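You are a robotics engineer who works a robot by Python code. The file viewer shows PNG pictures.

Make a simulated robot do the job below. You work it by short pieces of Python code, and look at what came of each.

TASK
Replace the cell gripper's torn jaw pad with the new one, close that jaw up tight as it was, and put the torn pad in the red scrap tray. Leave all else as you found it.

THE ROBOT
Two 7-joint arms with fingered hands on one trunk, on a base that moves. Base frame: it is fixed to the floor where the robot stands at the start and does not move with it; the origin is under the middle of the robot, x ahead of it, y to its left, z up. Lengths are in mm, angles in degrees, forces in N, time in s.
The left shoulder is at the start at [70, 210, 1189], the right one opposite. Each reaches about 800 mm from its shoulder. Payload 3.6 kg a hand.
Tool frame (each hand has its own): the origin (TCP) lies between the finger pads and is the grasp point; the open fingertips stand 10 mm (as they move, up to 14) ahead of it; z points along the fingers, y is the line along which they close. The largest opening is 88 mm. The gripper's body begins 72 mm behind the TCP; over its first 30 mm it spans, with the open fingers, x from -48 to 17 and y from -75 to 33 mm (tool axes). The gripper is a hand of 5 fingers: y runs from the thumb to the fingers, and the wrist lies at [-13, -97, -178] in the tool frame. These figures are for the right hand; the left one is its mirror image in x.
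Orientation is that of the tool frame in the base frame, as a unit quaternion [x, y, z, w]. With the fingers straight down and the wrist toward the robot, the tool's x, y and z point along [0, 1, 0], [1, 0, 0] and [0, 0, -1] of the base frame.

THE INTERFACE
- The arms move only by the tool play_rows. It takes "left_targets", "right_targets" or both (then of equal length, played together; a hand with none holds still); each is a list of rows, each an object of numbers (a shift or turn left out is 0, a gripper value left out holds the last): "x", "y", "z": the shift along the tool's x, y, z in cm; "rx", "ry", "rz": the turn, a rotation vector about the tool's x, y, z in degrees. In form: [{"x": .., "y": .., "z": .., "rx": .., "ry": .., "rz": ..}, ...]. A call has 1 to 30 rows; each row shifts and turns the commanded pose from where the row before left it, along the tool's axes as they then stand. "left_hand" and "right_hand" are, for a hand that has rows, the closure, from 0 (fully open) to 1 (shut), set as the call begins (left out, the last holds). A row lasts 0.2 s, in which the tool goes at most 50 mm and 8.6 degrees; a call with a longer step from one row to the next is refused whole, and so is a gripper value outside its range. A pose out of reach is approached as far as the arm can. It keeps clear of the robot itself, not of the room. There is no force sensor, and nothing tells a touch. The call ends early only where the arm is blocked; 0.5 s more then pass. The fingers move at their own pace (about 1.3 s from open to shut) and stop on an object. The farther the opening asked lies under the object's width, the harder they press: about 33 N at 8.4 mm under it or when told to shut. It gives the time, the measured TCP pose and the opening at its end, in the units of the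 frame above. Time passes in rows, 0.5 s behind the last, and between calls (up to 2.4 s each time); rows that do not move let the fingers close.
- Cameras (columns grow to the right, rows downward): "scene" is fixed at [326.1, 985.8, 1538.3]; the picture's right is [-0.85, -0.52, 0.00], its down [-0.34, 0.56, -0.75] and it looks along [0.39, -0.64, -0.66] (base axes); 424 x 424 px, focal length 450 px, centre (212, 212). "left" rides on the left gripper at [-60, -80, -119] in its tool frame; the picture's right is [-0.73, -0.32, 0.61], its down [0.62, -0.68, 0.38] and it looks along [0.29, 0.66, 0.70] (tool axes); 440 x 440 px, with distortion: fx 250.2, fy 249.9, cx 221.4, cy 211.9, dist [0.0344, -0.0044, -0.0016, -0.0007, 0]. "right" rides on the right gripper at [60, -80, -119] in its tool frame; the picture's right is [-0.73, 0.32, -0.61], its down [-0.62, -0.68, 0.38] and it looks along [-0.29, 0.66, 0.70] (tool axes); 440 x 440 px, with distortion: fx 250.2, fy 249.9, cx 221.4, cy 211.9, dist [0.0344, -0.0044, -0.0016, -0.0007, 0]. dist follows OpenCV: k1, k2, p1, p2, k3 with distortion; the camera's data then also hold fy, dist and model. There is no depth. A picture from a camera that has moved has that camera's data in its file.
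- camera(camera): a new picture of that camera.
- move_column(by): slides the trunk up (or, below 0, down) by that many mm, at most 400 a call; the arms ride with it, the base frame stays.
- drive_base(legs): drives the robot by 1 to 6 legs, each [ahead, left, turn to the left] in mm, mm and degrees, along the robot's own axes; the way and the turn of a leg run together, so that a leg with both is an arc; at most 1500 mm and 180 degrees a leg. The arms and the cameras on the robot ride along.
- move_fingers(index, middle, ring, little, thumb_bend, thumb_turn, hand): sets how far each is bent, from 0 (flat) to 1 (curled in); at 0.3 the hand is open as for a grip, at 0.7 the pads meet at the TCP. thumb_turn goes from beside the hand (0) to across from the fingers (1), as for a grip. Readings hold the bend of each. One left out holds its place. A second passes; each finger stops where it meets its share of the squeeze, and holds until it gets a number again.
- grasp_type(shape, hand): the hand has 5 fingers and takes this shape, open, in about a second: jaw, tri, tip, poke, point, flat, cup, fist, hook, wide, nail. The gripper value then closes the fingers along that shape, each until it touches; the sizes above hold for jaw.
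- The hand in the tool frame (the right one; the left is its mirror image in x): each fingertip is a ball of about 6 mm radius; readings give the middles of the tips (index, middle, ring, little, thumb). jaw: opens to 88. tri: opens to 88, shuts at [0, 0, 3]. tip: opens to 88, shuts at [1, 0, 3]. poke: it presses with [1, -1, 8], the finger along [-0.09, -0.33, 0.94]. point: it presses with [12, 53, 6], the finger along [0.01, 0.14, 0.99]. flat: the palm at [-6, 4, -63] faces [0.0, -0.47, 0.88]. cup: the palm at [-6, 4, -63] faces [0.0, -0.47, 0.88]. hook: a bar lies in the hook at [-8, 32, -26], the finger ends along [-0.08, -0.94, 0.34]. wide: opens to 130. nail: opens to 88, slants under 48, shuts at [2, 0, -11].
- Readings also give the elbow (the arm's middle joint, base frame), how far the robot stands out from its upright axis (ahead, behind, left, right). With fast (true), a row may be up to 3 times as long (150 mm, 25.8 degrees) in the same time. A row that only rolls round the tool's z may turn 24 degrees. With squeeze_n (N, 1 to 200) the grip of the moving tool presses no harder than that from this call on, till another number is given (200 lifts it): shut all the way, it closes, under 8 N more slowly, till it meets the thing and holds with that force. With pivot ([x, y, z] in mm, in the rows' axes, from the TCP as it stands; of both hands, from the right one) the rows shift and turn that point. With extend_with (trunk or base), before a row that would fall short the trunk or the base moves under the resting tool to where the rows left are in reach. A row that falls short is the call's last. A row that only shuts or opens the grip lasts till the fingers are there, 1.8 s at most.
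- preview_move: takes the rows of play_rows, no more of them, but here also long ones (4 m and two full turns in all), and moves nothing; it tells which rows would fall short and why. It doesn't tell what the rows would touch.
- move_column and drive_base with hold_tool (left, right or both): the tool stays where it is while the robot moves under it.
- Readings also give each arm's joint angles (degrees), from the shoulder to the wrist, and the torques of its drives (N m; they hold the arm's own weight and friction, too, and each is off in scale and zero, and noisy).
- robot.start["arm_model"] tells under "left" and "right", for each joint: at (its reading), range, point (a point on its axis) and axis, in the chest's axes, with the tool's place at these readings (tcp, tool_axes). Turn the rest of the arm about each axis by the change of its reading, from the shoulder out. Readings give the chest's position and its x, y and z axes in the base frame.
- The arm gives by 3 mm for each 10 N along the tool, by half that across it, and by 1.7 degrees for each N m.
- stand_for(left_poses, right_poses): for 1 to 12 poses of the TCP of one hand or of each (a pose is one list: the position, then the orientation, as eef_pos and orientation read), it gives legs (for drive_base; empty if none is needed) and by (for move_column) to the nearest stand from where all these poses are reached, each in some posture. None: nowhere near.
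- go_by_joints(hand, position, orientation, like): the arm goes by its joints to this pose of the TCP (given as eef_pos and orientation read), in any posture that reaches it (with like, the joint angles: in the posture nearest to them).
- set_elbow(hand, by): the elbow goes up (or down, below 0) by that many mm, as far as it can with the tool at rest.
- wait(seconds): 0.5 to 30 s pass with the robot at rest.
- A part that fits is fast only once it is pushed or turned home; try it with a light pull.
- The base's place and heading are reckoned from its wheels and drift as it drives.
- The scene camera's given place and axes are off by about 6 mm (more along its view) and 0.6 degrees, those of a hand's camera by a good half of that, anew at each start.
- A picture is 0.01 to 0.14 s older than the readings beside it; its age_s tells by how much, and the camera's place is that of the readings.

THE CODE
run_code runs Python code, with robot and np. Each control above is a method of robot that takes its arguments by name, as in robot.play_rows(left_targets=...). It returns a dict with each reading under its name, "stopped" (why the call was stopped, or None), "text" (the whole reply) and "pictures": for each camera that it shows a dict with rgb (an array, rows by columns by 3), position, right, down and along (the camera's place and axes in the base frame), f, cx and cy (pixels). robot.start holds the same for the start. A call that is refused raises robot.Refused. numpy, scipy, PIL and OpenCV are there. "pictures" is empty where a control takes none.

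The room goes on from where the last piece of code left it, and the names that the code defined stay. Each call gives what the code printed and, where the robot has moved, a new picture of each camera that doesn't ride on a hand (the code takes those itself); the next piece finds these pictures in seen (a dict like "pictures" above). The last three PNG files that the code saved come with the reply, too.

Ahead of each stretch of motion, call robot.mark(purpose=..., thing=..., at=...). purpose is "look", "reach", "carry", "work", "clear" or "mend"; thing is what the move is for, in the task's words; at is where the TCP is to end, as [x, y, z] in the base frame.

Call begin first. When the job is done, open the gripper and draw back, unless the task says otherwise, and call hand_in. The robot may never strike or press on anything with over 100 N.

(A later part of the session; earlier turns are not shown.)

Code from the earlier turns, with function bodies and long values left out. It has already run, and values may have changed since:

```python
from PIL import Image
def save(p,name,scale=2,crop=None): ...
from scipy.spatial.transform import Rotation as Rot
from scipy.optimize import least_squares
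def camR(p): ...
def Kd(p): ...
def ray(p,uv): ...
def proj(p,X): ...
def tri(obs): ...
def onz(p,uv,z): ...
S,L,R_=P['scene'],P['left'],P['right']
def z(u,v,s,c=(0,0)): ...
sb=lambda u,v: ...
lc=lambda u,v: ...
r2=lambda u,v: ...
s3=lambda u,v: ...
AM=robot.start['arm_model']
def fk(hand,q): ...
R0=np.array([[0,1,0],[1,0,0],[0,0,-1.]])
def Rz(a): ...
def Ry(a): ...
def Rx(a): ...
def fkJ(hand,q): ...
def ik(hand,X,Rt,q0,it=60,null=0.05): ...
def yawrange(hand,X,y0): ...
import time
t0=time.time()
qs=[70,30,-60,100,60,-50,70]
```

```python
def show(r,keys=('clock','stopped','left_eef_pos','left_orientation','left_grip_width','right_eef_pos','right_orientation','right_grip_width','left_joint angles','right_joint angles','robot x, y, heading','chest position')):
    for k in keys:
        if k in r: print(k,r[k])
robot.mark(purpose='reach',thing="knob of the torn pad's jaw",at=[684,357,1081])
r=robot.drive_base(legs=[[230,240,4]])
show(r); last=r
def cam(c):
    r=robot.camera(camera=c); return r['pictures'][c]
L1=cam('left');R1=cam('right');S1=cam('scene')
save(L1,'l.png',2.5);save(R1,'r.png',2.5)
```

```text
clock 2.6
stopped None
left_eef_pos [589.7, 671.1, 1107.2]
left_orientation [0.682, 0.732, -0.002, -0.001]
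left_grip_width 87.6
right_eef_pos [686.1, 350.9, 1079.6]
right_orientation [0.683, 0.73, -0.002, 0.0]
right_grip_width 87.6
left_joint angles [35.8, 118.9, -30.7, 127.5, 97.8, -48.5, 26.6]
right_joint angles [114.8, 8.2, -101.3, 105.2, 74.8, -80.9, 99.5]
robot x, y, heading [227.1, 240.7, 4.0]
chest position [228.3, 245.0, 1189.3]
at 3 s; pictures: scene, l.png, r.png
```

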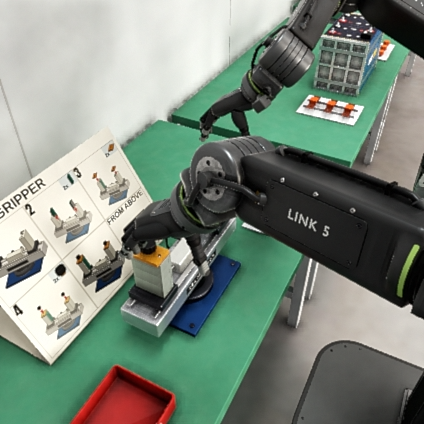

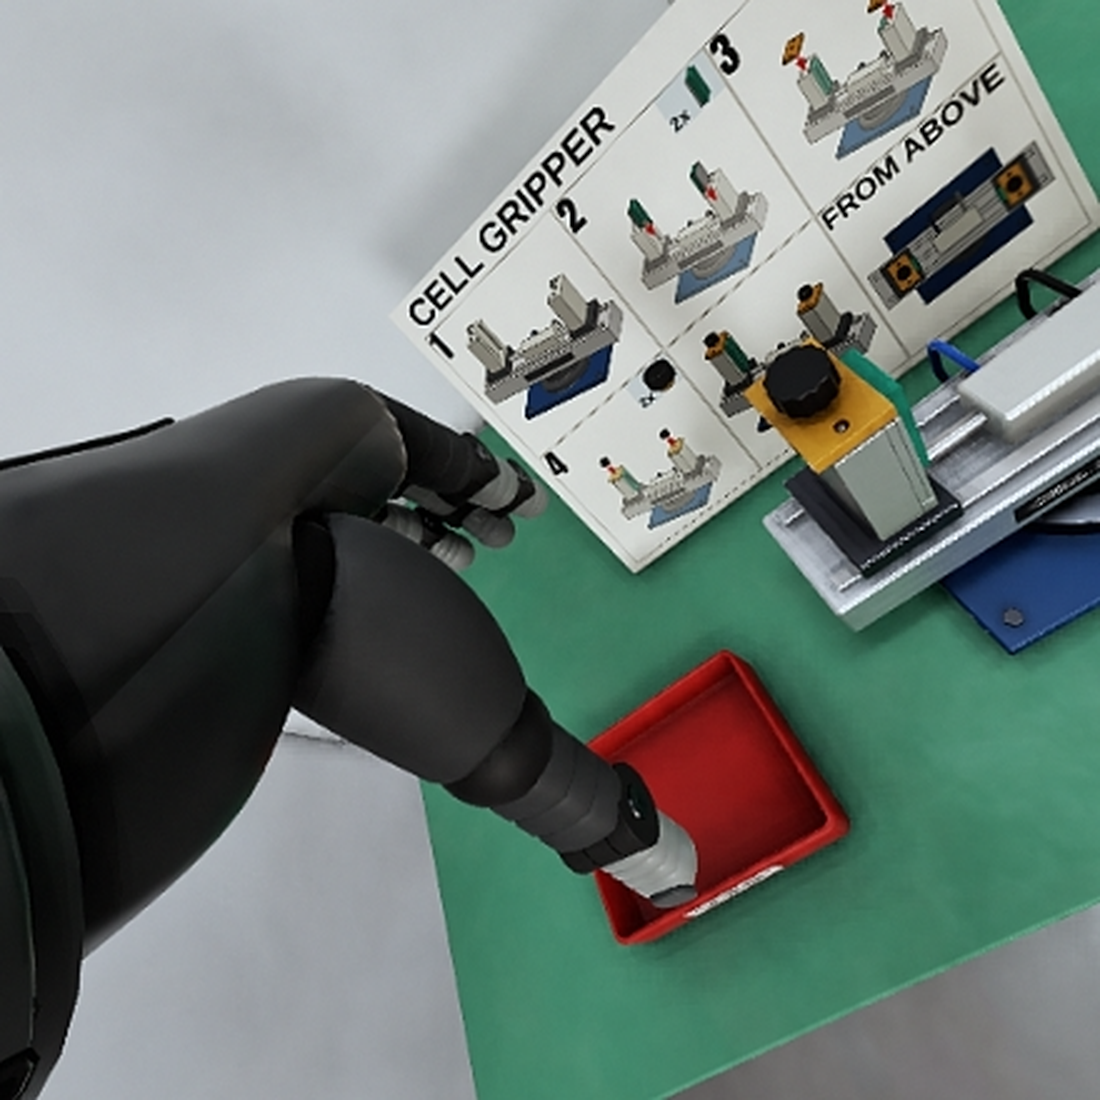

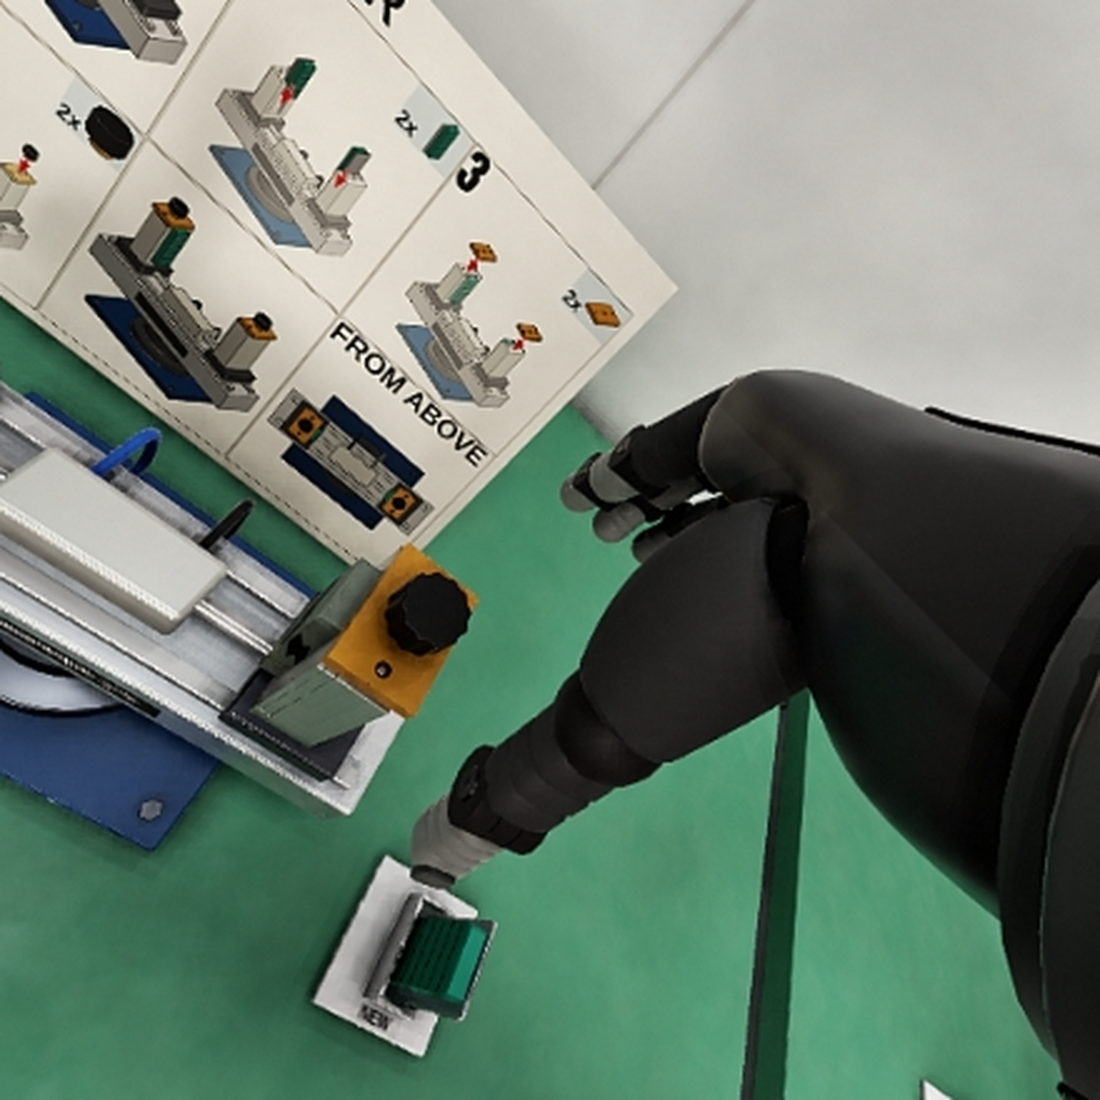

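```python
from PIL import ImageDraw
def zoom(p,name,box,s,pts=None,lines=None,grid=10,gamma=1.0):
    a=np.asarray(p['rgb']).astype(np.uint8)
    if gamma!=1: a=(255*(a/255.)**gamma).astype(np.uint8)
    im=Image.fromarray(a).crop(box);im=im.resize((int(im.width*s),int(im.height*s)),Image.BICUBIC);d=ImageDraw.Draw(im)
    T=lambda u,v:((u+.5-box[0])*s,(v+.5-box[1])*s)
    if grid:
        for u in range((box[0]//grid+1)*grid,box[2],grid):
            x=T(u,0)[0];d.line([(x,0),(x,8)],fill='yellow');d.text((x+2,8),str(u),fill='yellow')
        for v in range((box[1]//grid+1)*grid,box[3],grid):
            y=T(0,v)[1];d.line([(0,y),(8,y)],fill='yellow');d.text((10,y-4),str(v),fill='yellow')
    if pts is not None:
        for u,v in proj(p,pts):
            x,y=T(u,v);d.ellipse([x-2,y-2,x+2,y+2],fill='red')
    if lines is not None:
        for ln in lines:
            d.line([T(*w) for w in proj(p,ln)],fill='red',width=1)
    im.save(name)
zoom(R1,'a.png',(80,200,210,330),9,gamma=.7);zoom(R1,'b.png',(110,330,210,430),10,gamma=.7);zoom(L1,'c.png',(280,120,400,260),8,gamma=.7)
```

```text
at 3 s; pictures: a.png, b.png, c.png
```

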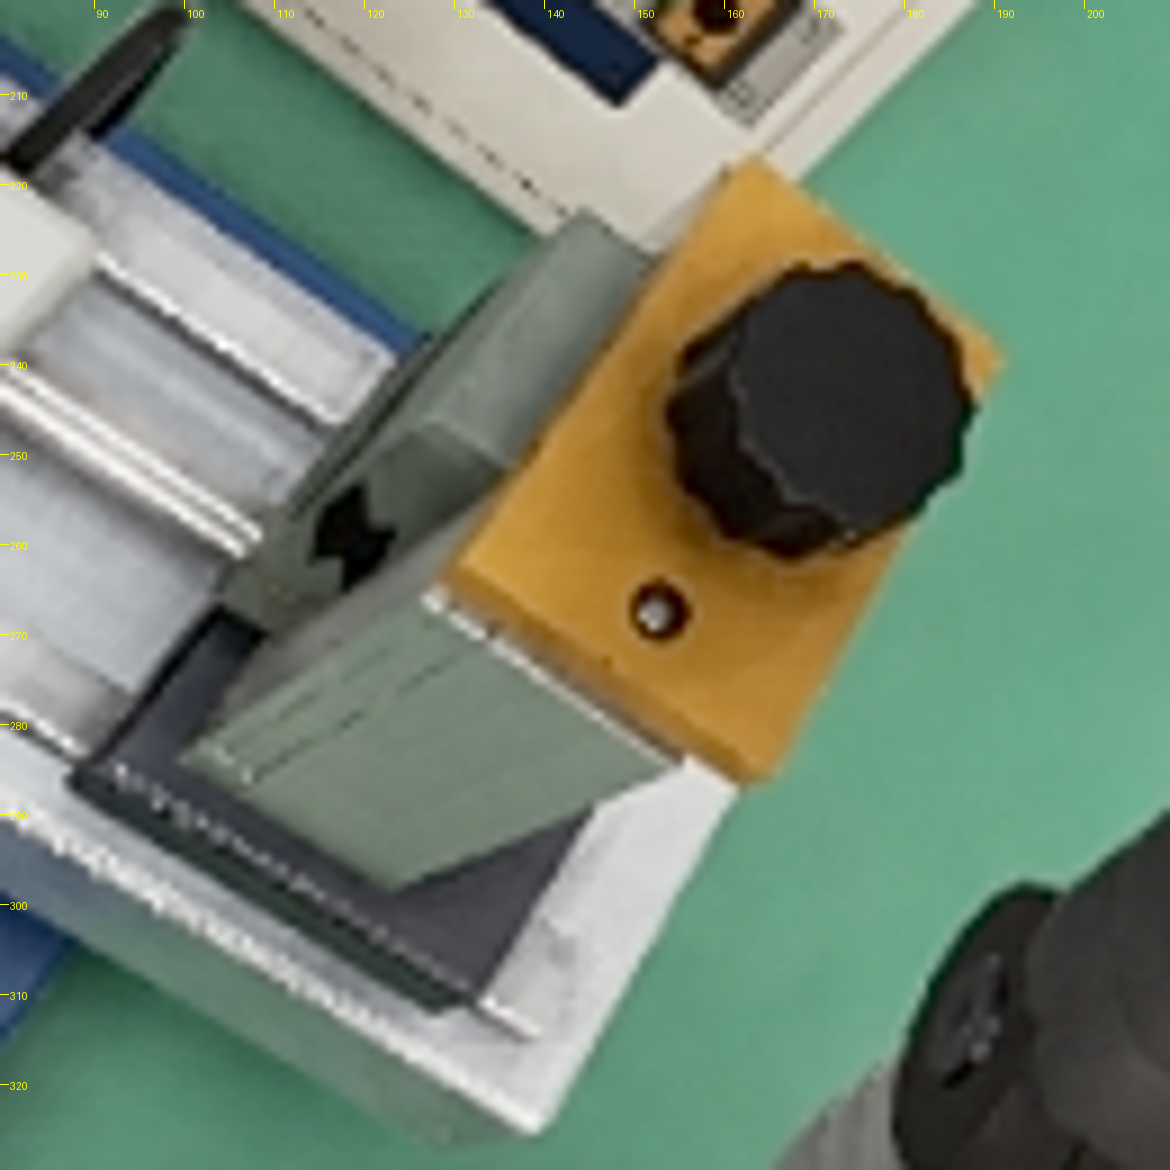

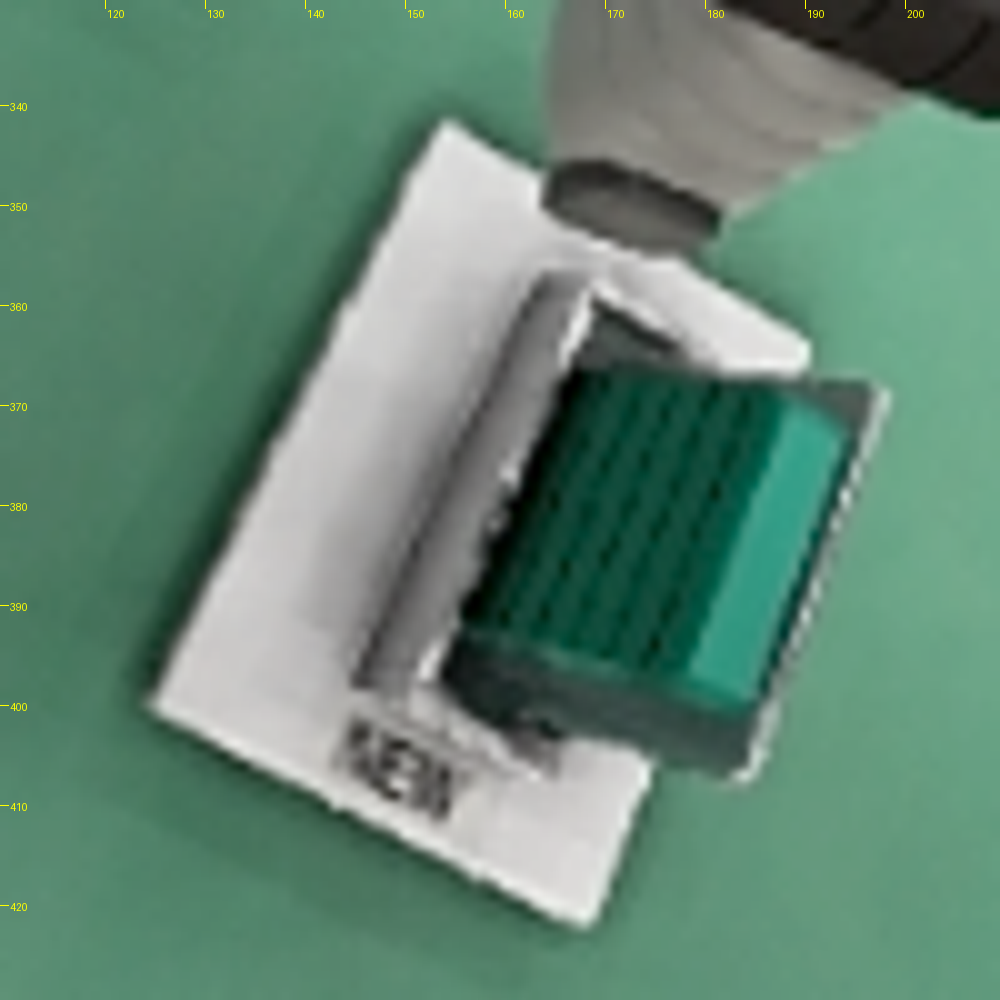

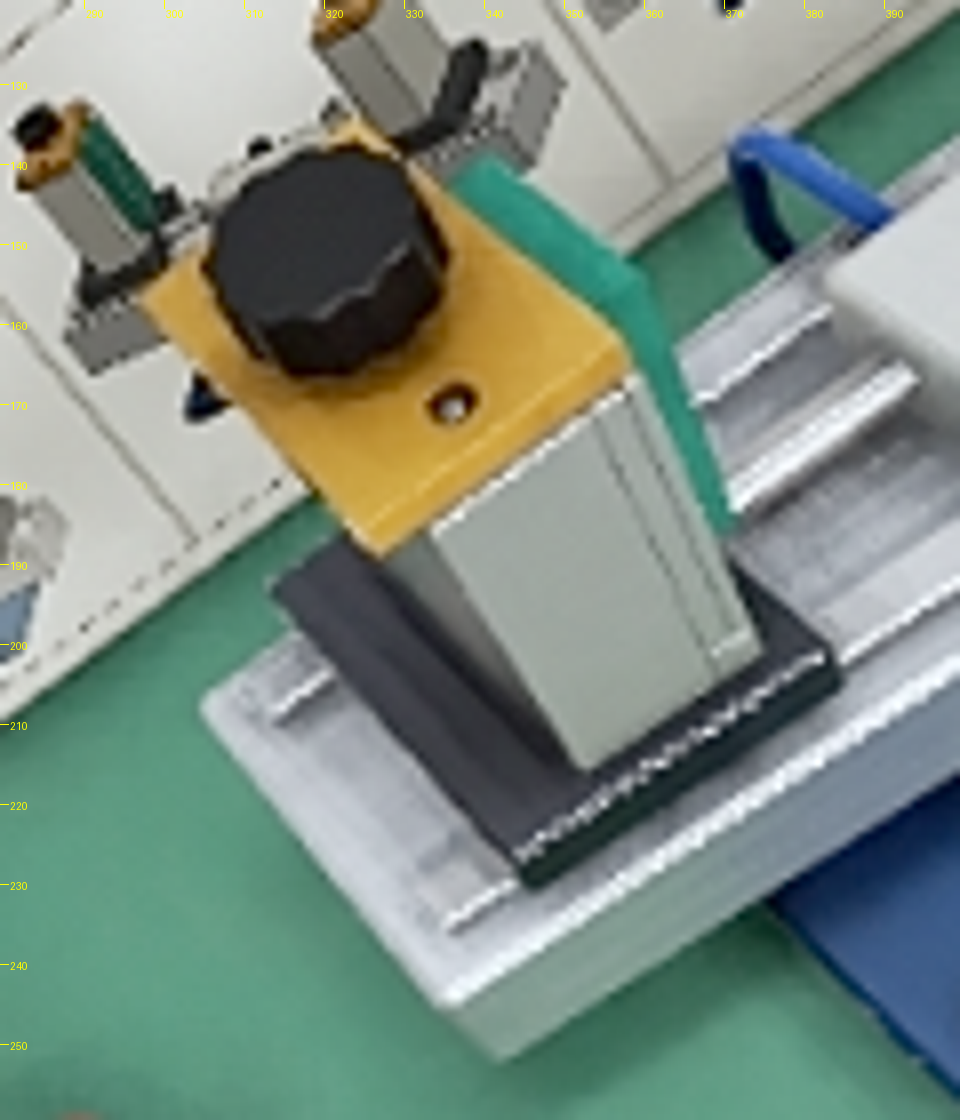

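```python
zoom(L,'a.png',(205,85,310,200),10,gamma=.8);zoom(R_,'b.png',(0,0,145,210),6,gamma=.8);zoom(S,'c.png',(110,160,290,345),6,gamma=.8)
```

```text
at 3 s; pictures: a.png, b.png, c.png
```

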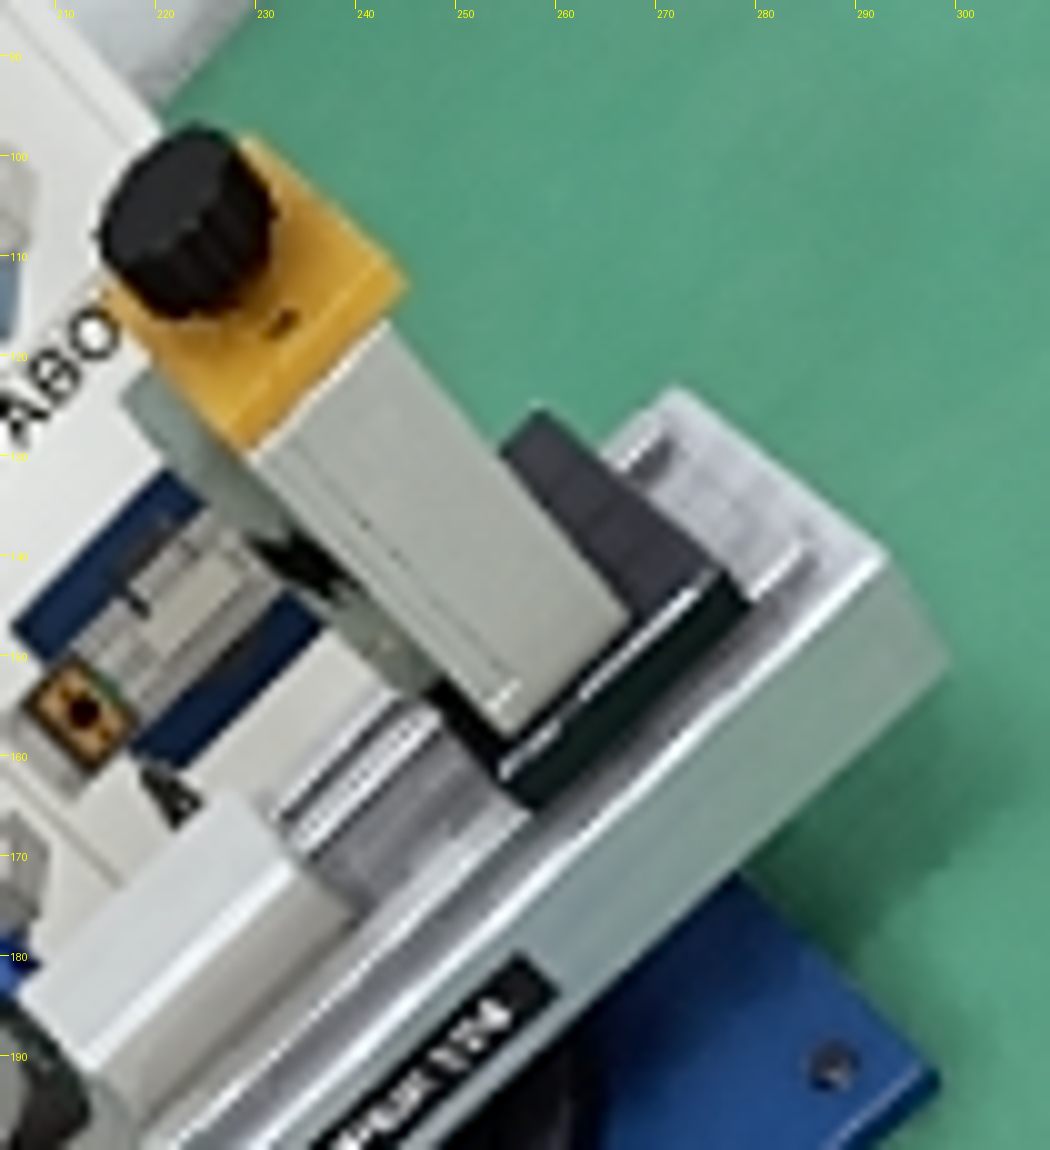

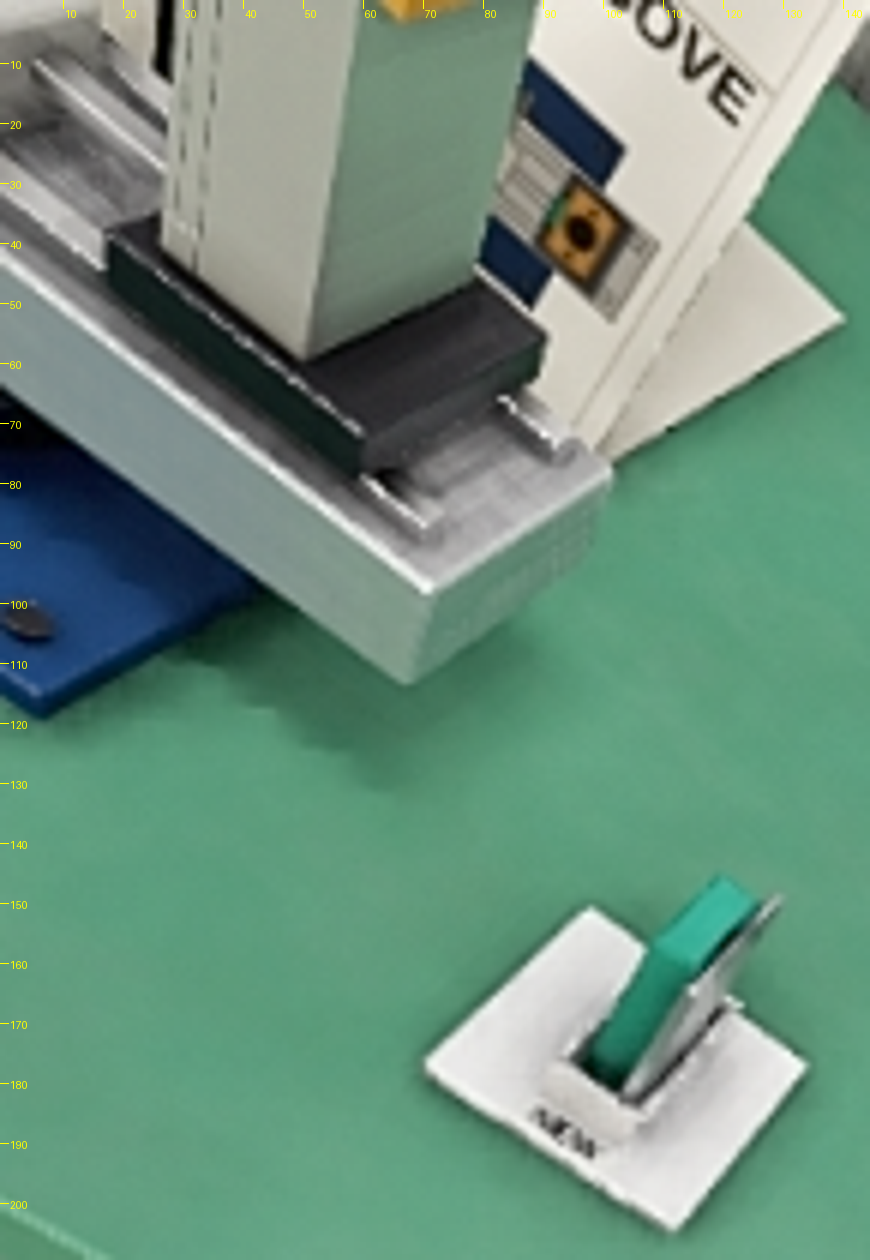

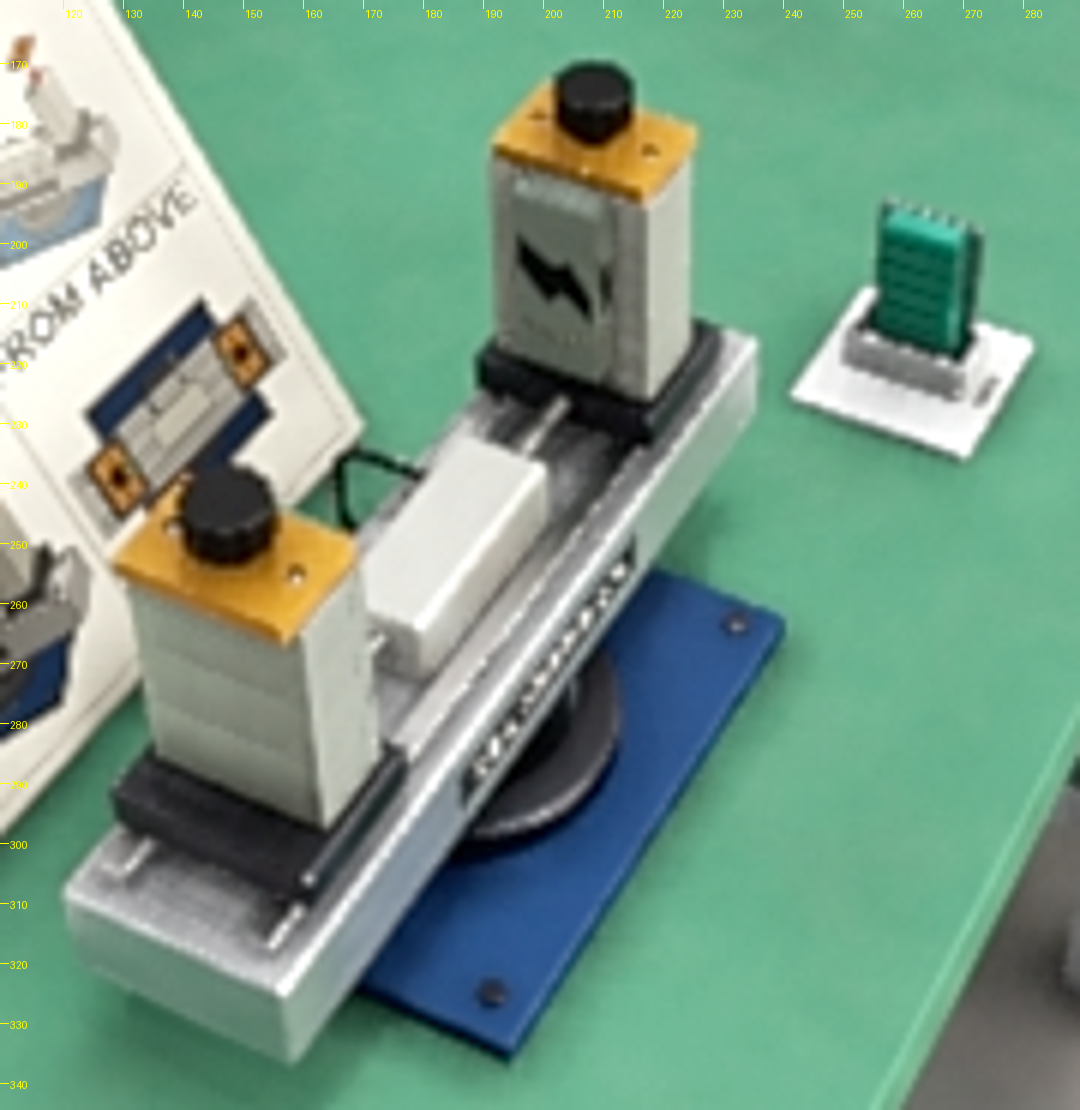

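```python
VIEWS={'S':(S,'scene',0),'L0':(L,'left',0),'R0':(R_,'right',0),'L1':(L1,'left',1),'R1':(R1,'right',1)}
OBS=[]
def add(view,box,s,d,sig=0.6):
    for n,(u,v) in d.items(): OBS.append((view,n,np.array(z(u,v,s,box)),sig))
add('R1',(80,200),9,dict(cFI=(755,153),cFO=(1005,358),cNO=(778,772),cNI=(462,560),knob=(852,405),pinN=(660,610),railNO=(538,1135),jbNI=(180,762),jbNO=(392,892),rubF=(583,208),rubN=(428,422),slNI=(78,772)))
add('R1',(110,330),10,dict(wNp=(148,705),wNm=(592,928),wFp=(447,118),wFm=(812,345),plF=(885,392),plN=(750,778),nrF=(783,398),nrN=(690,672)))
add('R1',(0,0),2.5,dict(cardTR=(679,289),boltR=(151,808),blueR=(150,849)),1)
add('L1',(280,120),8,dict(c2NO=(365,535),c2NI=(618,340),c2FO=(137,292),knob2=(318,228),pin2N=(452,403),rail2NO=(450,1007),rail2FO=(198,706),jb2NO=(587,771),jb2NI=(762,650),rail2NOb=(501,1062)))
add('L1',(0,0),2.5,dict(boltL=(1013,617),blueL=(1012,651),cardBL=(636,573),cardTL=(389,315)),1)
add('L0',(205,85),10,dict(knob=(168,178),cNO=(392,257),cNI=(232,418),cFO=(250,132),pinN=(283,323),railNO=(888,552),railFO=(678,385),railNOb=(950,660),jbNI=(508,735),jbNO=(630,617),boltR=(832,1066),blueR=(932,1070),rubF=(120,398),slNI=(502,773)))
add('L0',(100,40),6,dict(wNp=(1535,712),wNm=(1752,523),wFp=(1372,600),plF=(1452,360),plN=(1565,412),cardTR=(458,42),nrF=(1427,405),nrN=(1503,437)),.8)
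add('L0',(0,0),2,dict(boltL=(453,493),blueL=(452,509)),1)
add('R0',(0,0),6,dict(jbNO=(305,360),jbNI=(162,245),railNO=(428,594),railFO=(613,472),railNOb=(408,686),boltR=(25,620),blueR=(40,705),wNp=(423,1066),wNm=(675,1233),wFp=(591,906),wFm=(809,1066),plF=(780,897),plN=(692,990),nrF=(722,874),nrN=(655,942),slNI=(106,236)))
add('S',(110,160),6,dict(knob=(594,85),cNI=(643,188),cNO=(698,126),cFI=(492,140),pinN=(650,150),railNO=(757,340),jbNI=(650,402),boltR=(736,623),blueR=(785,620),boltL=(492,993),blueL=(510,1050),rail2NO=(284,995),rail2FO=(63,890),rail2NOb=(291,1065),jb2NO=(328,828),knob2=(228,498),c2NO=(285,630),c2FO=(110,555),c2NI=(357,541),pin2N=(296,574),wNp=(965,461),wNm=(1035,345),wFp=(790,395),cardBR=(364,428)))
add('S',(0,0),3,dict(cardTR=(322,377),cardBL=(152,1093)),1)
def corrected(p,par,base=None):
    q=dict(p);Rm=camR(p);pos=np.array(p['position'],float)+Rm@par[:3];Rm=Rm@Rot.from_rotvec(np.radians(par[3:])).as_matrix()
    if base is not None:
        Rb=Rot.from_rotvec(np.radians(base[3:])).as_matrix();pos=Rb@pos+base[:3];Rm=Rb@Rm
    q['position']=pos;q['right'],q['down'],q['along']=Rm.T;return q
CAL={'scene':np.zeros(6),'left':np.zeros(6),'right':np.zeros(6)};PT={}
EXTRA=[]
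def BA(verbose=True):
    global CAL,PT,B0,CV
    from collections import Counter
    cnt=Counter(o[1] for o in OBS);names=[n for n in cnt if cnt[n]>=2];obs=[o for o in OBS if cnt[o[1]]>=2]
    vn=[v for v in VIEWS if VIEWS[v][1]!='scene']
    X0=[tri([(VIEWS[o[0]][0],o[2]) for o in obs if o[1]==n])[0] for n in names]
    ix={n:i for i,n in enumerate(names)};o0=24+6*len(vn)
    byv={v:[o for o in obs if o[0]==v] for v in VIEWS}
    def cams(x):
        cal={'scene':x[0:6],'left':x[6:12],'right':x[12:18]};b=x[18:24];out={}
        for v,(p,c,st) in VIEWS.items():
            par=cal[c]+(x[24+6*vn.index(v):30+6*vn.index(v)] if c!='scene' else 0)
            out[v]=corrected(p,par,b if st==0 else None)
        return cal,b,out
    def f(x):
        cal,b,cv=cams(x);X=x[o0:].reshape(-1,3);res=[]
        for v,ol in byv.items():
            if ol: res.append(((proj(cv[v],X[[ix[o[1]] for o in ol]])-np.array([o[2] for o in ol]))/np.array([[o[3]] for o in ol])).ravel())
        res+= [x[0:6]/[5,5,8,.5,.5,.5],x[6:12]/[2,2,3,.3,.3,.3],x[12:18]/[2,2,3,.3,.3,.3],b/[5,5,.5,.05,.05,.5],x[24:o0]/np.tile([.4,.4,.4,.1,.1,.1],len(vn))]
        for g in EXTRA: res.append(np.atleast_1d(g(lambda n:X[ix[n]],cal,cv)))
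        return np.concatenate(res)
    s=least_squares(f,np.r_[np.zeros(o0),np.ravel(X0)],loss='soft_l1',f_scale=2)
    CAL,B0,CV=cams(s.x);PT=dict(zip(names,s.x[o0:].reshape(-1,3)))
    if verbose:
        print('cost',s.cost,len(s.fun),CAL,B0)
        for o in obs:
            e=proj(CV[o[0]],PT[o[1]])[0]-o[2]
            if np.linalg.norm(e)>1.0: print('  res',o[0],o[1],e)
    return s
EXTRA.append(lambda G,cal,cv:[(G(a)[2]-G(b)[2])/.4 for a,b in[('cNI','c2NI'),('cNO','c2NO'),('cFI','cNI'),('cFO','cNO'),('cNI','cNO'),('knob','knob2'),('railNO','rail2NO'),('boltL','boltR'),('wNp','wFm'),('wNm','wFp'),('wNp','wNm'),('pinN','cNI'),('plF','plN')]])
s=BA()
for n in sorted(PT): print(n,PT[n])
```

```text
cost 19.09031116163446 259 {'scene': array([-1.93, -4.18, -0.34,  0.16, -0.06,  0.17]), 'left': array([-0.35,  1.21,  2.73,  0.01, -0.07, -0.09]), 'right': array([ 0.96,  0.86, -0.91,  0.02, -0.17, -0.06])} [ 3.49  2.79  0.06 -0.01  0.    0.11]
  res L0 knob [0.3 1.2]
  res L0 cNI [-0.91  0.62]
blueL [628.43 571.71 777.26]
blueR [642.59 357.92 776.42]
boltL [643.09 559.63 782.83]
boltR [655.86 373.24 782.83]
c2FO [739.16 602.6  978.62]
c2NI [682.45 560.63 977.39]
c2NO [679.51 599.06 977.35]
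cFI [754.6  379.19 977.34]
cFO [756.15 340.63 977.37]
cNI [696.09 375.51 977.35]
cNO [698.56 336.82 977.33]
cardBL [827.43 763.44 771.77]
cardTR [ 993.39  356.24 1028.99]
jb2NO [678.23 592.03 882.53]
jbNI [693.12 375.9  882.46]
jbNO [695.46 344.09 882.43]
knob [725.49 357.35 998.26]
knob2 [710.86 580.4  998.22]
nrF [681.46 209.38 851.84]
nrN [650.47 206.68 852.44]
pin2N [689.2  580.19 977.63]
pinN [704.64 356.99 977.41]
plF [689.01 195.31 851.82]
plN [645.11 192.32 851.83]
rail2FO [746.25 639.79 858.24]
rail2NO [666.25 633.43 855.53]
rail2NOb [666.95 633.95 818.54]
railFO [768.1  306.49 856.24]
railNO [688.71 301.37 855.54]
railNOb [691.78 302.5  816.5 ]
rubF [739.97 389.11 968.2 ]
slNI [686.72 383.19 879.71]
wFm [707.85 163.99 772.57]
wFp [703.58 241.92 772.68]
wNm [629.82 159.1  772.62]
wNp [624.84 237.18 772.55]
at 3 s; pictures: none, as the robot has not moved
```

```python
from scipy.spatial.transform import Slerp
def meas(r,h): return np.array(r[h+'_eef_pos'],float),Rot.from_quat(r[h+'_orientation']).as_matrix()
CMD={h:meas(last,h) for h in('left','right')}
def mkrows(start,poses):
    p,Rm=start;rows=[]
    for q,Rq in poses:
        d=Rm.T@(np.array(q)-p)/10;rv=np.degrees(Rot.from_matrix(Rm.T@Rq).as_rotvec())
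        d[abs(d)<1e-6]=0;rv[abs(rv)<1e-6]=0
        rows.append(dict(x=float(d[0]),y=float(d[1]),z=float(d[2]),rx=float(rv[0]),ry=float(rv[1]),rz=float(rv[2])));p,Rm=np.array(q,float),Rq
    return rows
def seg(a,b,mm=40,deg=8,n=None,ease=False):
    d=np.linalg.norm(np.array(b[0])-a[0]);rv=Rot.from_matrix(a[1].T@b[1]).as_rotvec();an=np.degrees(np.linalg.norm(rv))
    if n is None: n=max(1,int(np.ceil(max(d/mm,an/deg)-1e-9)))
    return [(np.array(a[0])+(np.array(b[0])-a[0])*k/n,a[1]@Rot.from_rotvec(rv*k/n).as_matrix()) for k in range(1,n+1)]
def path(h,wps,mm=40,deg=8):
    a=CMD[h];out=[]
    for w in wps:
        b=(np.array(w[0],float),w[1]);out+=seg(a,b,w[2] if len(w)>2 else mm,deg);a=b
    return out
def yawof(Rm): 
    M=Rm@R0.T;return np.degrees(np.arctan2(M[1,0]-M[0,1],M[0,0]+M[1,1]))
def st(r,hs=('left','right')):
    print('t',r['clock'],'stopped',r['stopped'])
    for h in hs:
        p,Rm=meas(r,h);e=np.degrees(Rot.from_matrix(Rm@CMD[h][1].T).as_rotvec())
        print(h,p,'err',p-CMD[h][0],'rot err',e,'yaw %.1f'%yawof(Rm),'w',r[h+'_grip_width'],'\n   q',r[h+'_joint angles'],'tq',r[h+'_joint torques'],'\n   tips',r[h+'_fingertips'])
def play(left=None,right=None,lh=None,rh=None,quiet=False,**kw):
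    global last
    n=max(len(left or []),len(right or []));a={}
    for h,ps,g in(('left',left,lh),('right',right,rh)):
        if ps:
            ps=list(ps)+[ps[-1]]*(n-len(ps));a[h+'_targets']=mkrows(CMD[h],ps)
            if g is not None:a[h+'_hand']=float(g)
    r=robot.play_rows(**a,**kw);last=r
    for h,ps in(('left',left),('right',right)):
        if ps: CMD[h]=(np.array(ps[-1][0],float),ps[-1][1])
    if r['stopped']: print('STOPPED',r['text'])
    if not quiet: st(r,[h for h in('left','right') if h+'_targets' in a])
    return r
def prev(h,poses): print(robot.preview_move(**{h+'_targets':mkrows(CMD[h],poses)})['text'])
def Y(a): return Rz(a)@R0
K=np.array([725.7,357.6,994.])
for y0 in(-60,-45,-30):
    print('---',y0)
    prev('right',[(K+[0,0,30],Y(y0)),(K,Y(y0))]+[(K,Y(y0+20*k)) for k in range(1,12)])
```

```text
--- -60
right hand would fall short: row 1, 2, 3, 13 (row 1: the arm would meet the robot's body; short by 13.0 mm and 12.0 degrees; no clear posture reaches the last pose from here; it does with the base 100.0 mm ahead and 0.0 to the left; it does with the tool turned by [14.0, -5.0, 0.0] degrees about the base axes; with extend_with the robot looks for a place from which the rows are in reach)
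right fingertips at the last pose, as now bent (base frame): [[678.0, 368.0, 993.0], [682.0, 382.0, 992.0], [686.0, 395.0, 995.0], [693.0, 406.0, 1011.0], [773.0, 339.0, 994.0]]
--- -45
right hand would fall short: row 12, 13 (row 12: joint 5, 6 at its end (1 is at the shoulder); short by 1.0 mm and 10.0 degrees; no clear posture reaches the last pose from here; it does with the base 100.0 mm ahead and 0.0 to the left; it does with the tool turned by [10.0, -11.0, 0.0] degrees about the base axes; with extend_with the robot looks for a place from which the rows are in reach)
right fingertips at the last pose, as now bent (base frame): [[676.0, 355.0, 993.0], [677.0, 369.0, 992.0], [678.0, 383.0, 995.0], [681.0, 396.0, 1011.0], [775.0, 352.0, 994.0]]
--- -30
right hand would fall short: row 11, 12, 13 (row 11: joint 5, 6 at its end (1 is at the shoulder); short by 2.0 mm and 4.0 degrees; no clear posture reaches the last pose from here; it does with the base 100.0 mm ahead and 0.0 to the left and the trunk moved by 150.0; it does with the tool turned by [5.0, -30.0, 0.0] degrees about the base axes; with extend_with the robot looks for a place from which the rows are in reach)
right fingertips at the last pose, as now bent (base frame): [[678.0, 343.0, 993.0], [675.0, 356.0, 992.0], [672.0, 370.0, 995.0], [672.0, 383.0, 1011.0], [775.0, 365.0, 994.0]]
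at 3 s; pictures: scene
```

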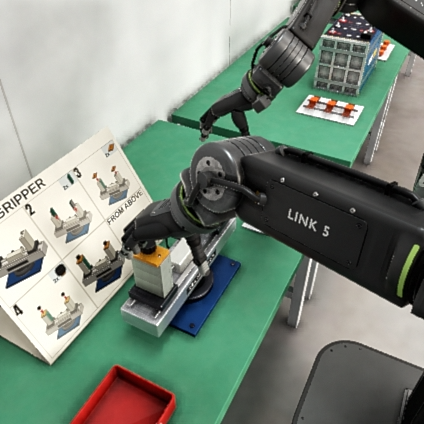

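```python
robot.mark(purpose='reach',thing="knob of the torn pad's jaw",at=[726,358,1018])
r=robot.grasp_type(shape='tri',hand='right'); print(r['right_fingertips'],r['right_bend'],r['right_grip_width'])
r=play(right=path('right',[(K+[0,0,24],Y(-35))]),rh=0.5)
print(r['right_bend'])
R2=cam('right');save(R2,'r.png',2.5)
```

```text
[[7.3, 48.9, 2.5], [-6.9, 49.9, 3.0], [-21.2, -5.6, -43.3], [-30.9, -8.1, -46.7], [-0.1, -49.0, 0.6]] [0.31, 0.3, 0.93, 0.92, 0.3, 0.97] 86.2
t 5.2 stopped None
right [ 728.5  356.  1018.6] err [ 2.8 -1.6  0.6] rot err [ 0.   -0.   -0.08] yaw -35.1 w 43.8 
   q [118.9, -11.6, -121.4, 82.2, 94.3, -81.2, 126.0] tq [11.7, 3.13, 2.32, -3.13, -0.2, -0.45, -0.14] 
   tips [[7.0, 28.1, 4.0], [-7.2, 28.5, 2.7], [-21.1, -6.3, -45.9], [-29.7, -7.3, -52.2], [0.2, -27.6, 4.3]]
[0.5, 0.5, 0.95, 0.96, 0.51, 1.0]
at 5 s; pictures: scene, r.png
```

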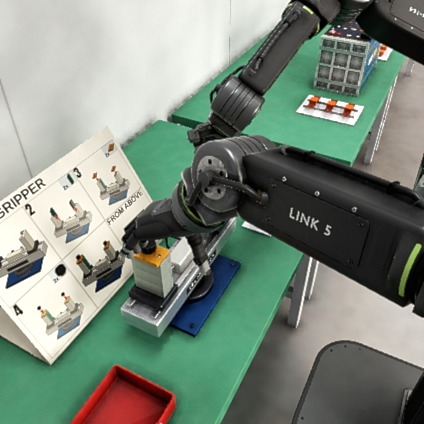

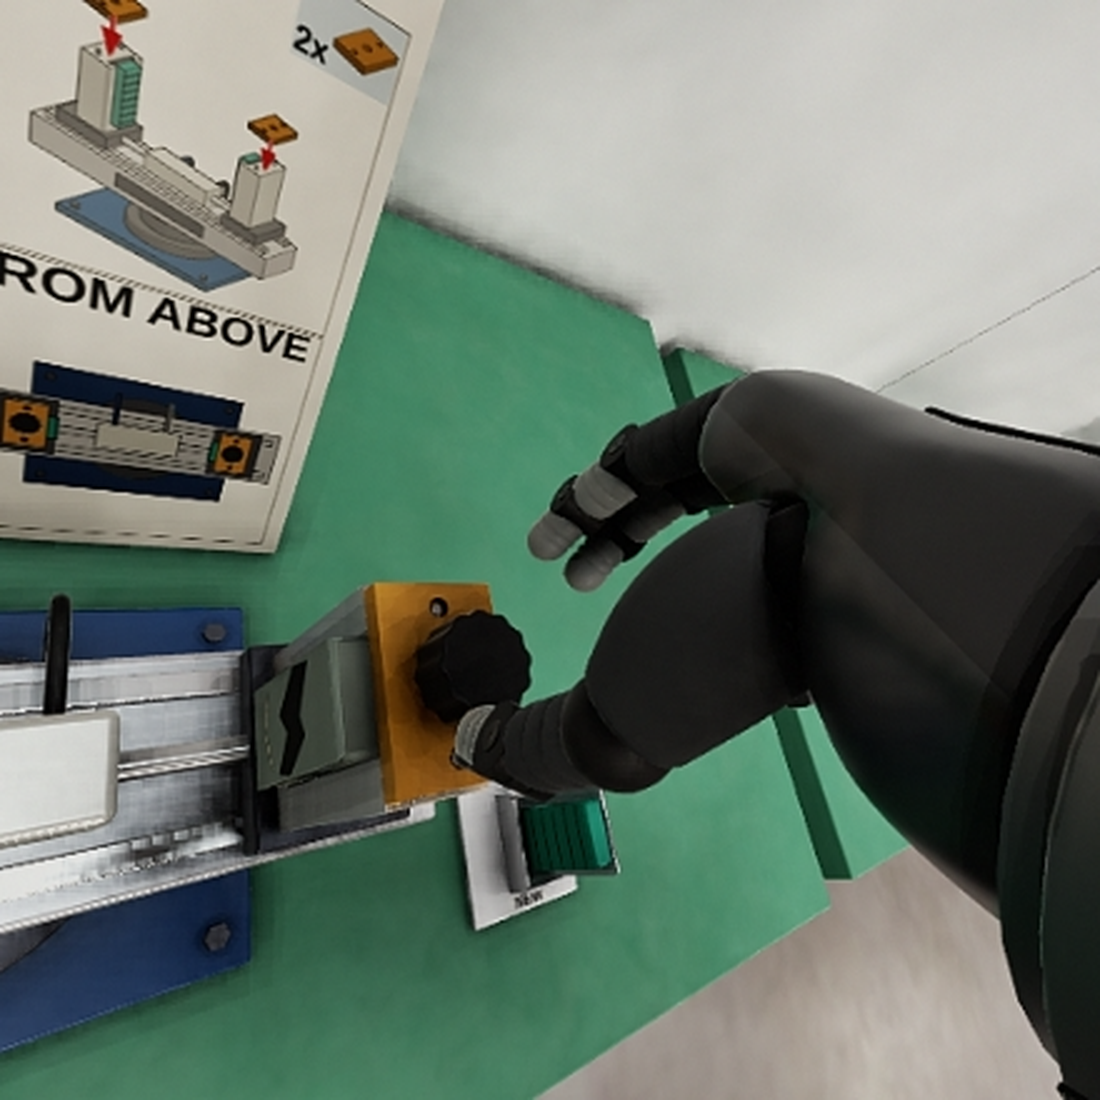

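```python
print(last['chest position'],last['robot x, y, heading'])
def cc(p,h): return corrected(p,CAL[h])
zoom(cc(R2,'right'),'a.png',(70,220,260,390),6,pts=np.array(list(PT.values())),gamma=.7)
zoom(cc(R2,'right'),'b.png',(130,190,260,330),8,gamma=.6,pts=[meas(last,'right')[0]+meas(last,'right')[1]@np.array(t) for t in last['right_fingertips']])
```

```text
[227.9, 245.2, 1188.6] [227.1, 240.7, 4.0]
at 5 s; pictures: a.png, b.png
```

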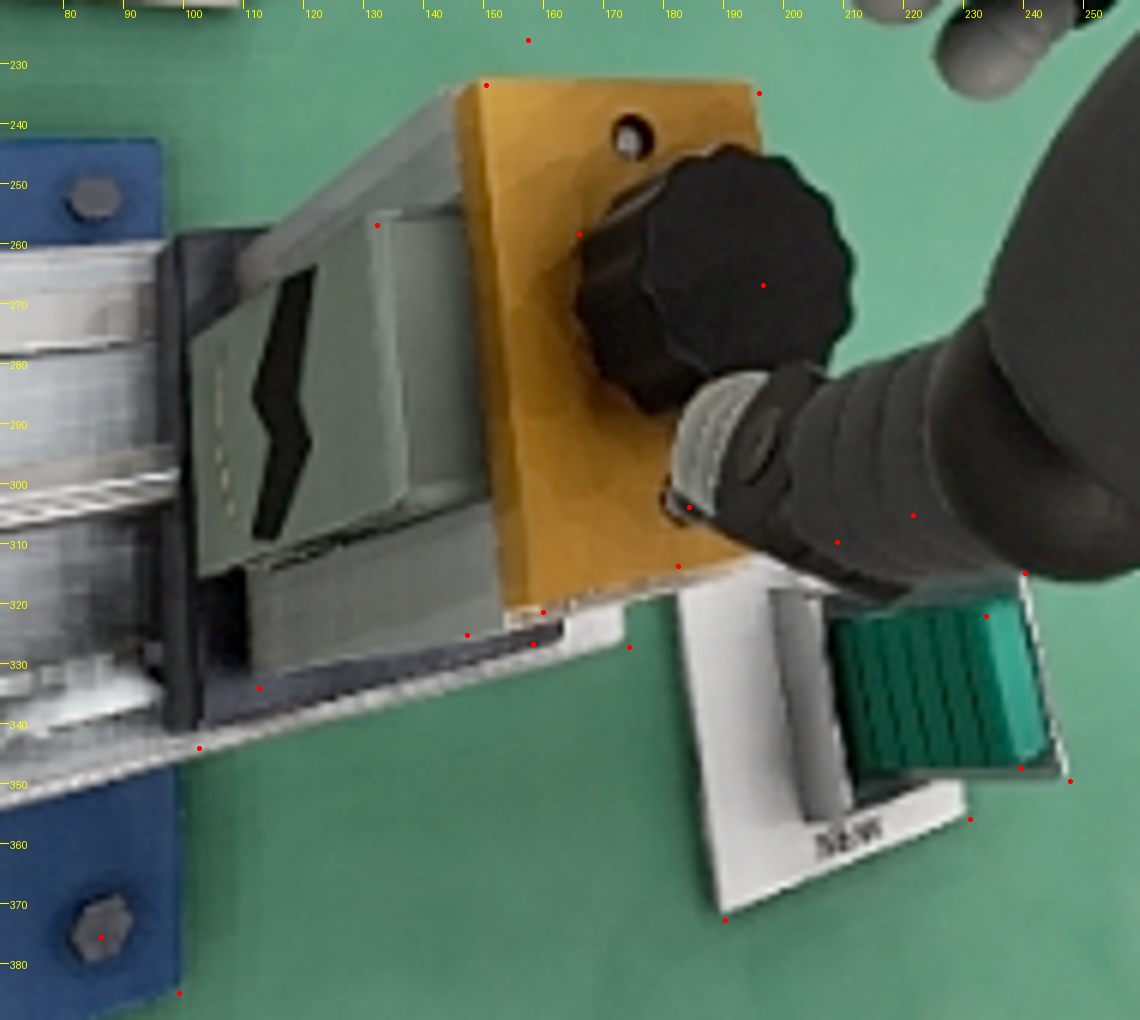

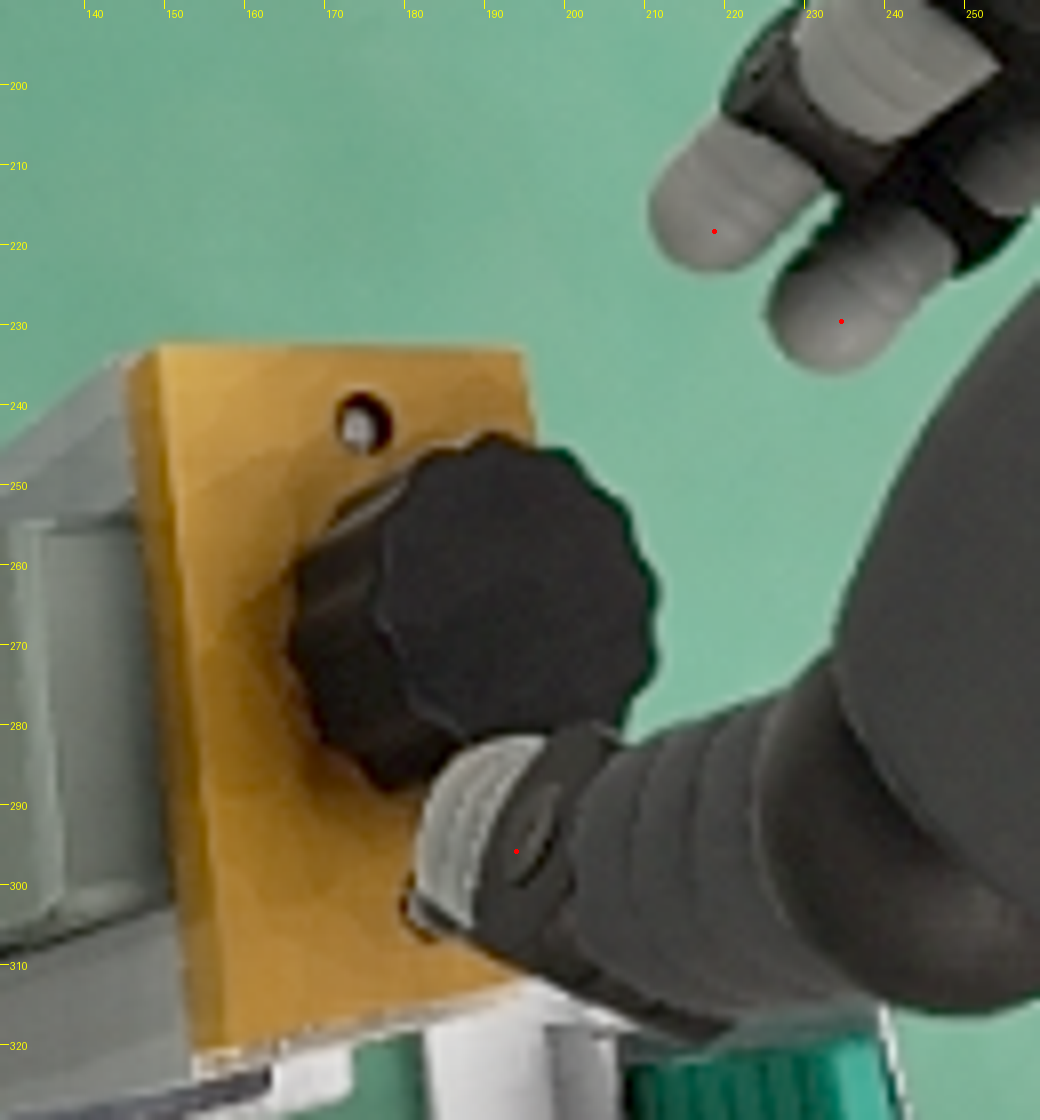

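```python
VIEWS['R2']=(R2,'right',1)
add('R2',(70,220),6,dict(cFI=(480,78),cFO=(752,84),cNI=(527,606),knob=(750,272),pinF=(633,136),rubF=(366,211),rubN=(404,497),jbNI=(252,676),boltR=(102,929),boltRF=(95,197),wNp=(720,914),wNm=(966,812),plN=(1066,775),railNO=(624,639),nrN=(1015,760)))
TIPOBS=[]
def addtip(view,r,h,box,s,d,sig=.8):
    p,Rm=meas(r,h)
    for i,(u,v) in d.items(): TIPOBS.append((view,p+Rm@np.array(r[h+'_fingertips'][i]),np.array(z(u,v,s,box)),sig))
addtip('R2',last,'right',(130,190),8,{0:(712,210),1:(831,310)})
EXTRA.append(lambda G,cal,cv:np.concatenate([(proj(cv[v],X)[0]-uv)/sg for v,X,uv,sg in TIPOBS]))
s=BA()
for n in ['knob','cFI','cFO','cNI','cNO','pinN','rubF','rubN','jbNI','jbNO','plF','plN','nrF','nrN','wNp','knob2']: print(n,PT[n])
print(np.mean([PT[n] for n in ['cFI','cFO','cNI','cNO']],0), onz(CV['R2'],z(633,136,6,(70,220)),PT['pinN'][2]))
```

```text
cost 23.350166106217383 297 {'scene': array([-3.28, -3.54, -2.15,  0.09, -0.05,  0.07]), 'left': array([ 0.27,  1.76,  3.17, -0.03, -0.01, -0.09]), 'right': array([ 1.42,  1.85,  0.47, -0.05, -0.23, -0.1 ])} [ 2.5   1.85  0.04 -0.01  0.    0.09]
  res R1 blueR [0.89 0.53]
  res L0 knob [0.36 1.24]
  res L0 cNI [-1.07  0.85]
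knob [726.65 356.09 995.14]
cFI [755.25 377.96 974.67]
cFO [757.09 339.22 974.66]
cNI [696.3  374.81 974.66]
cNO [699.17 335.41 974.63]
pinN [705.26 355.71 974.7 ]
rubF [741.39 388.04 964.63]
rubN [708.99 385.37 967.38]
jbNI [693.78 374.78 878.81]
jbNO [695.95 342.69 879.  ]
plF [689.37 193.12 848.47]
plN [645.21 190.07 848.5 ]
nrF [681.82 207.23 848.37]
nrN [650.73 204.48 848.89]
wNp [624.71 235.21 768.61]
knob2 [711.81 579.97 995.12]
[726.95 356.85 974.66] [748.84 358.03 974.7 ]
at 5 s; pictures: none, as the robot has not moved
```

```python
CMD['right']=(meas(last,'right')[0],CMD['right'][1])
K=np.array([726.9,356.7,992.5])
robot.mark(purpose='reach',thing="knob of the torn pad's jaw",at=K.tolist())
r=play(right=path('right',[(K,Y(-35),15)]))
r=play(right=[CMD['right']],rh=1.0)
R3=cam('right');zoom(cc(R3,'right'),'a.png',(110,170,290,350),6,gamma=.6)
```

```text
t 6.8 stopped None
right [726.7 355.9 993.5] err [-0.2 -0.8  1. ] rot err [-0.    0.   -0.08] yaw -35.1 w 43.9 
   q [115.3, -11.9, -121.8, 82.5, 91.0, -81.0, 128.3] tq [12.42, 3.61, 2.6, -2.73, -0.22, -0.46, -0.11] 
   tips [[7.0, 28.1, 4.0], [-7.2, 28.5, 2.7], [-21.1, -6.3, -45.9], [-29.7, -7.3, -52.2], [0.2, -27.6, 4.3]]
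t 8.2 stopped None
right [727.8 357.7 993.1] err [0.9 1.  0.6] rot err [ 0.15 -0.05  0.18] yaw -34.8 w 21.9 
   q [115.3, -12.0, -121.8, 82.3, 90.9, -80.9, 128.2] tq [12.37, 3.89, 2.3, -2.35, 0.04, -0.98, -0.18] 
   tips [[2.5, 16.8, 3.1], [-12.2, 13.7, 1.9], [-20.8, -6.6, -49.2], [-29.9, -6.4, -53.9], [2.8, -16.1, 2.2]]
at 8 s; pictures: scene, a.png
```

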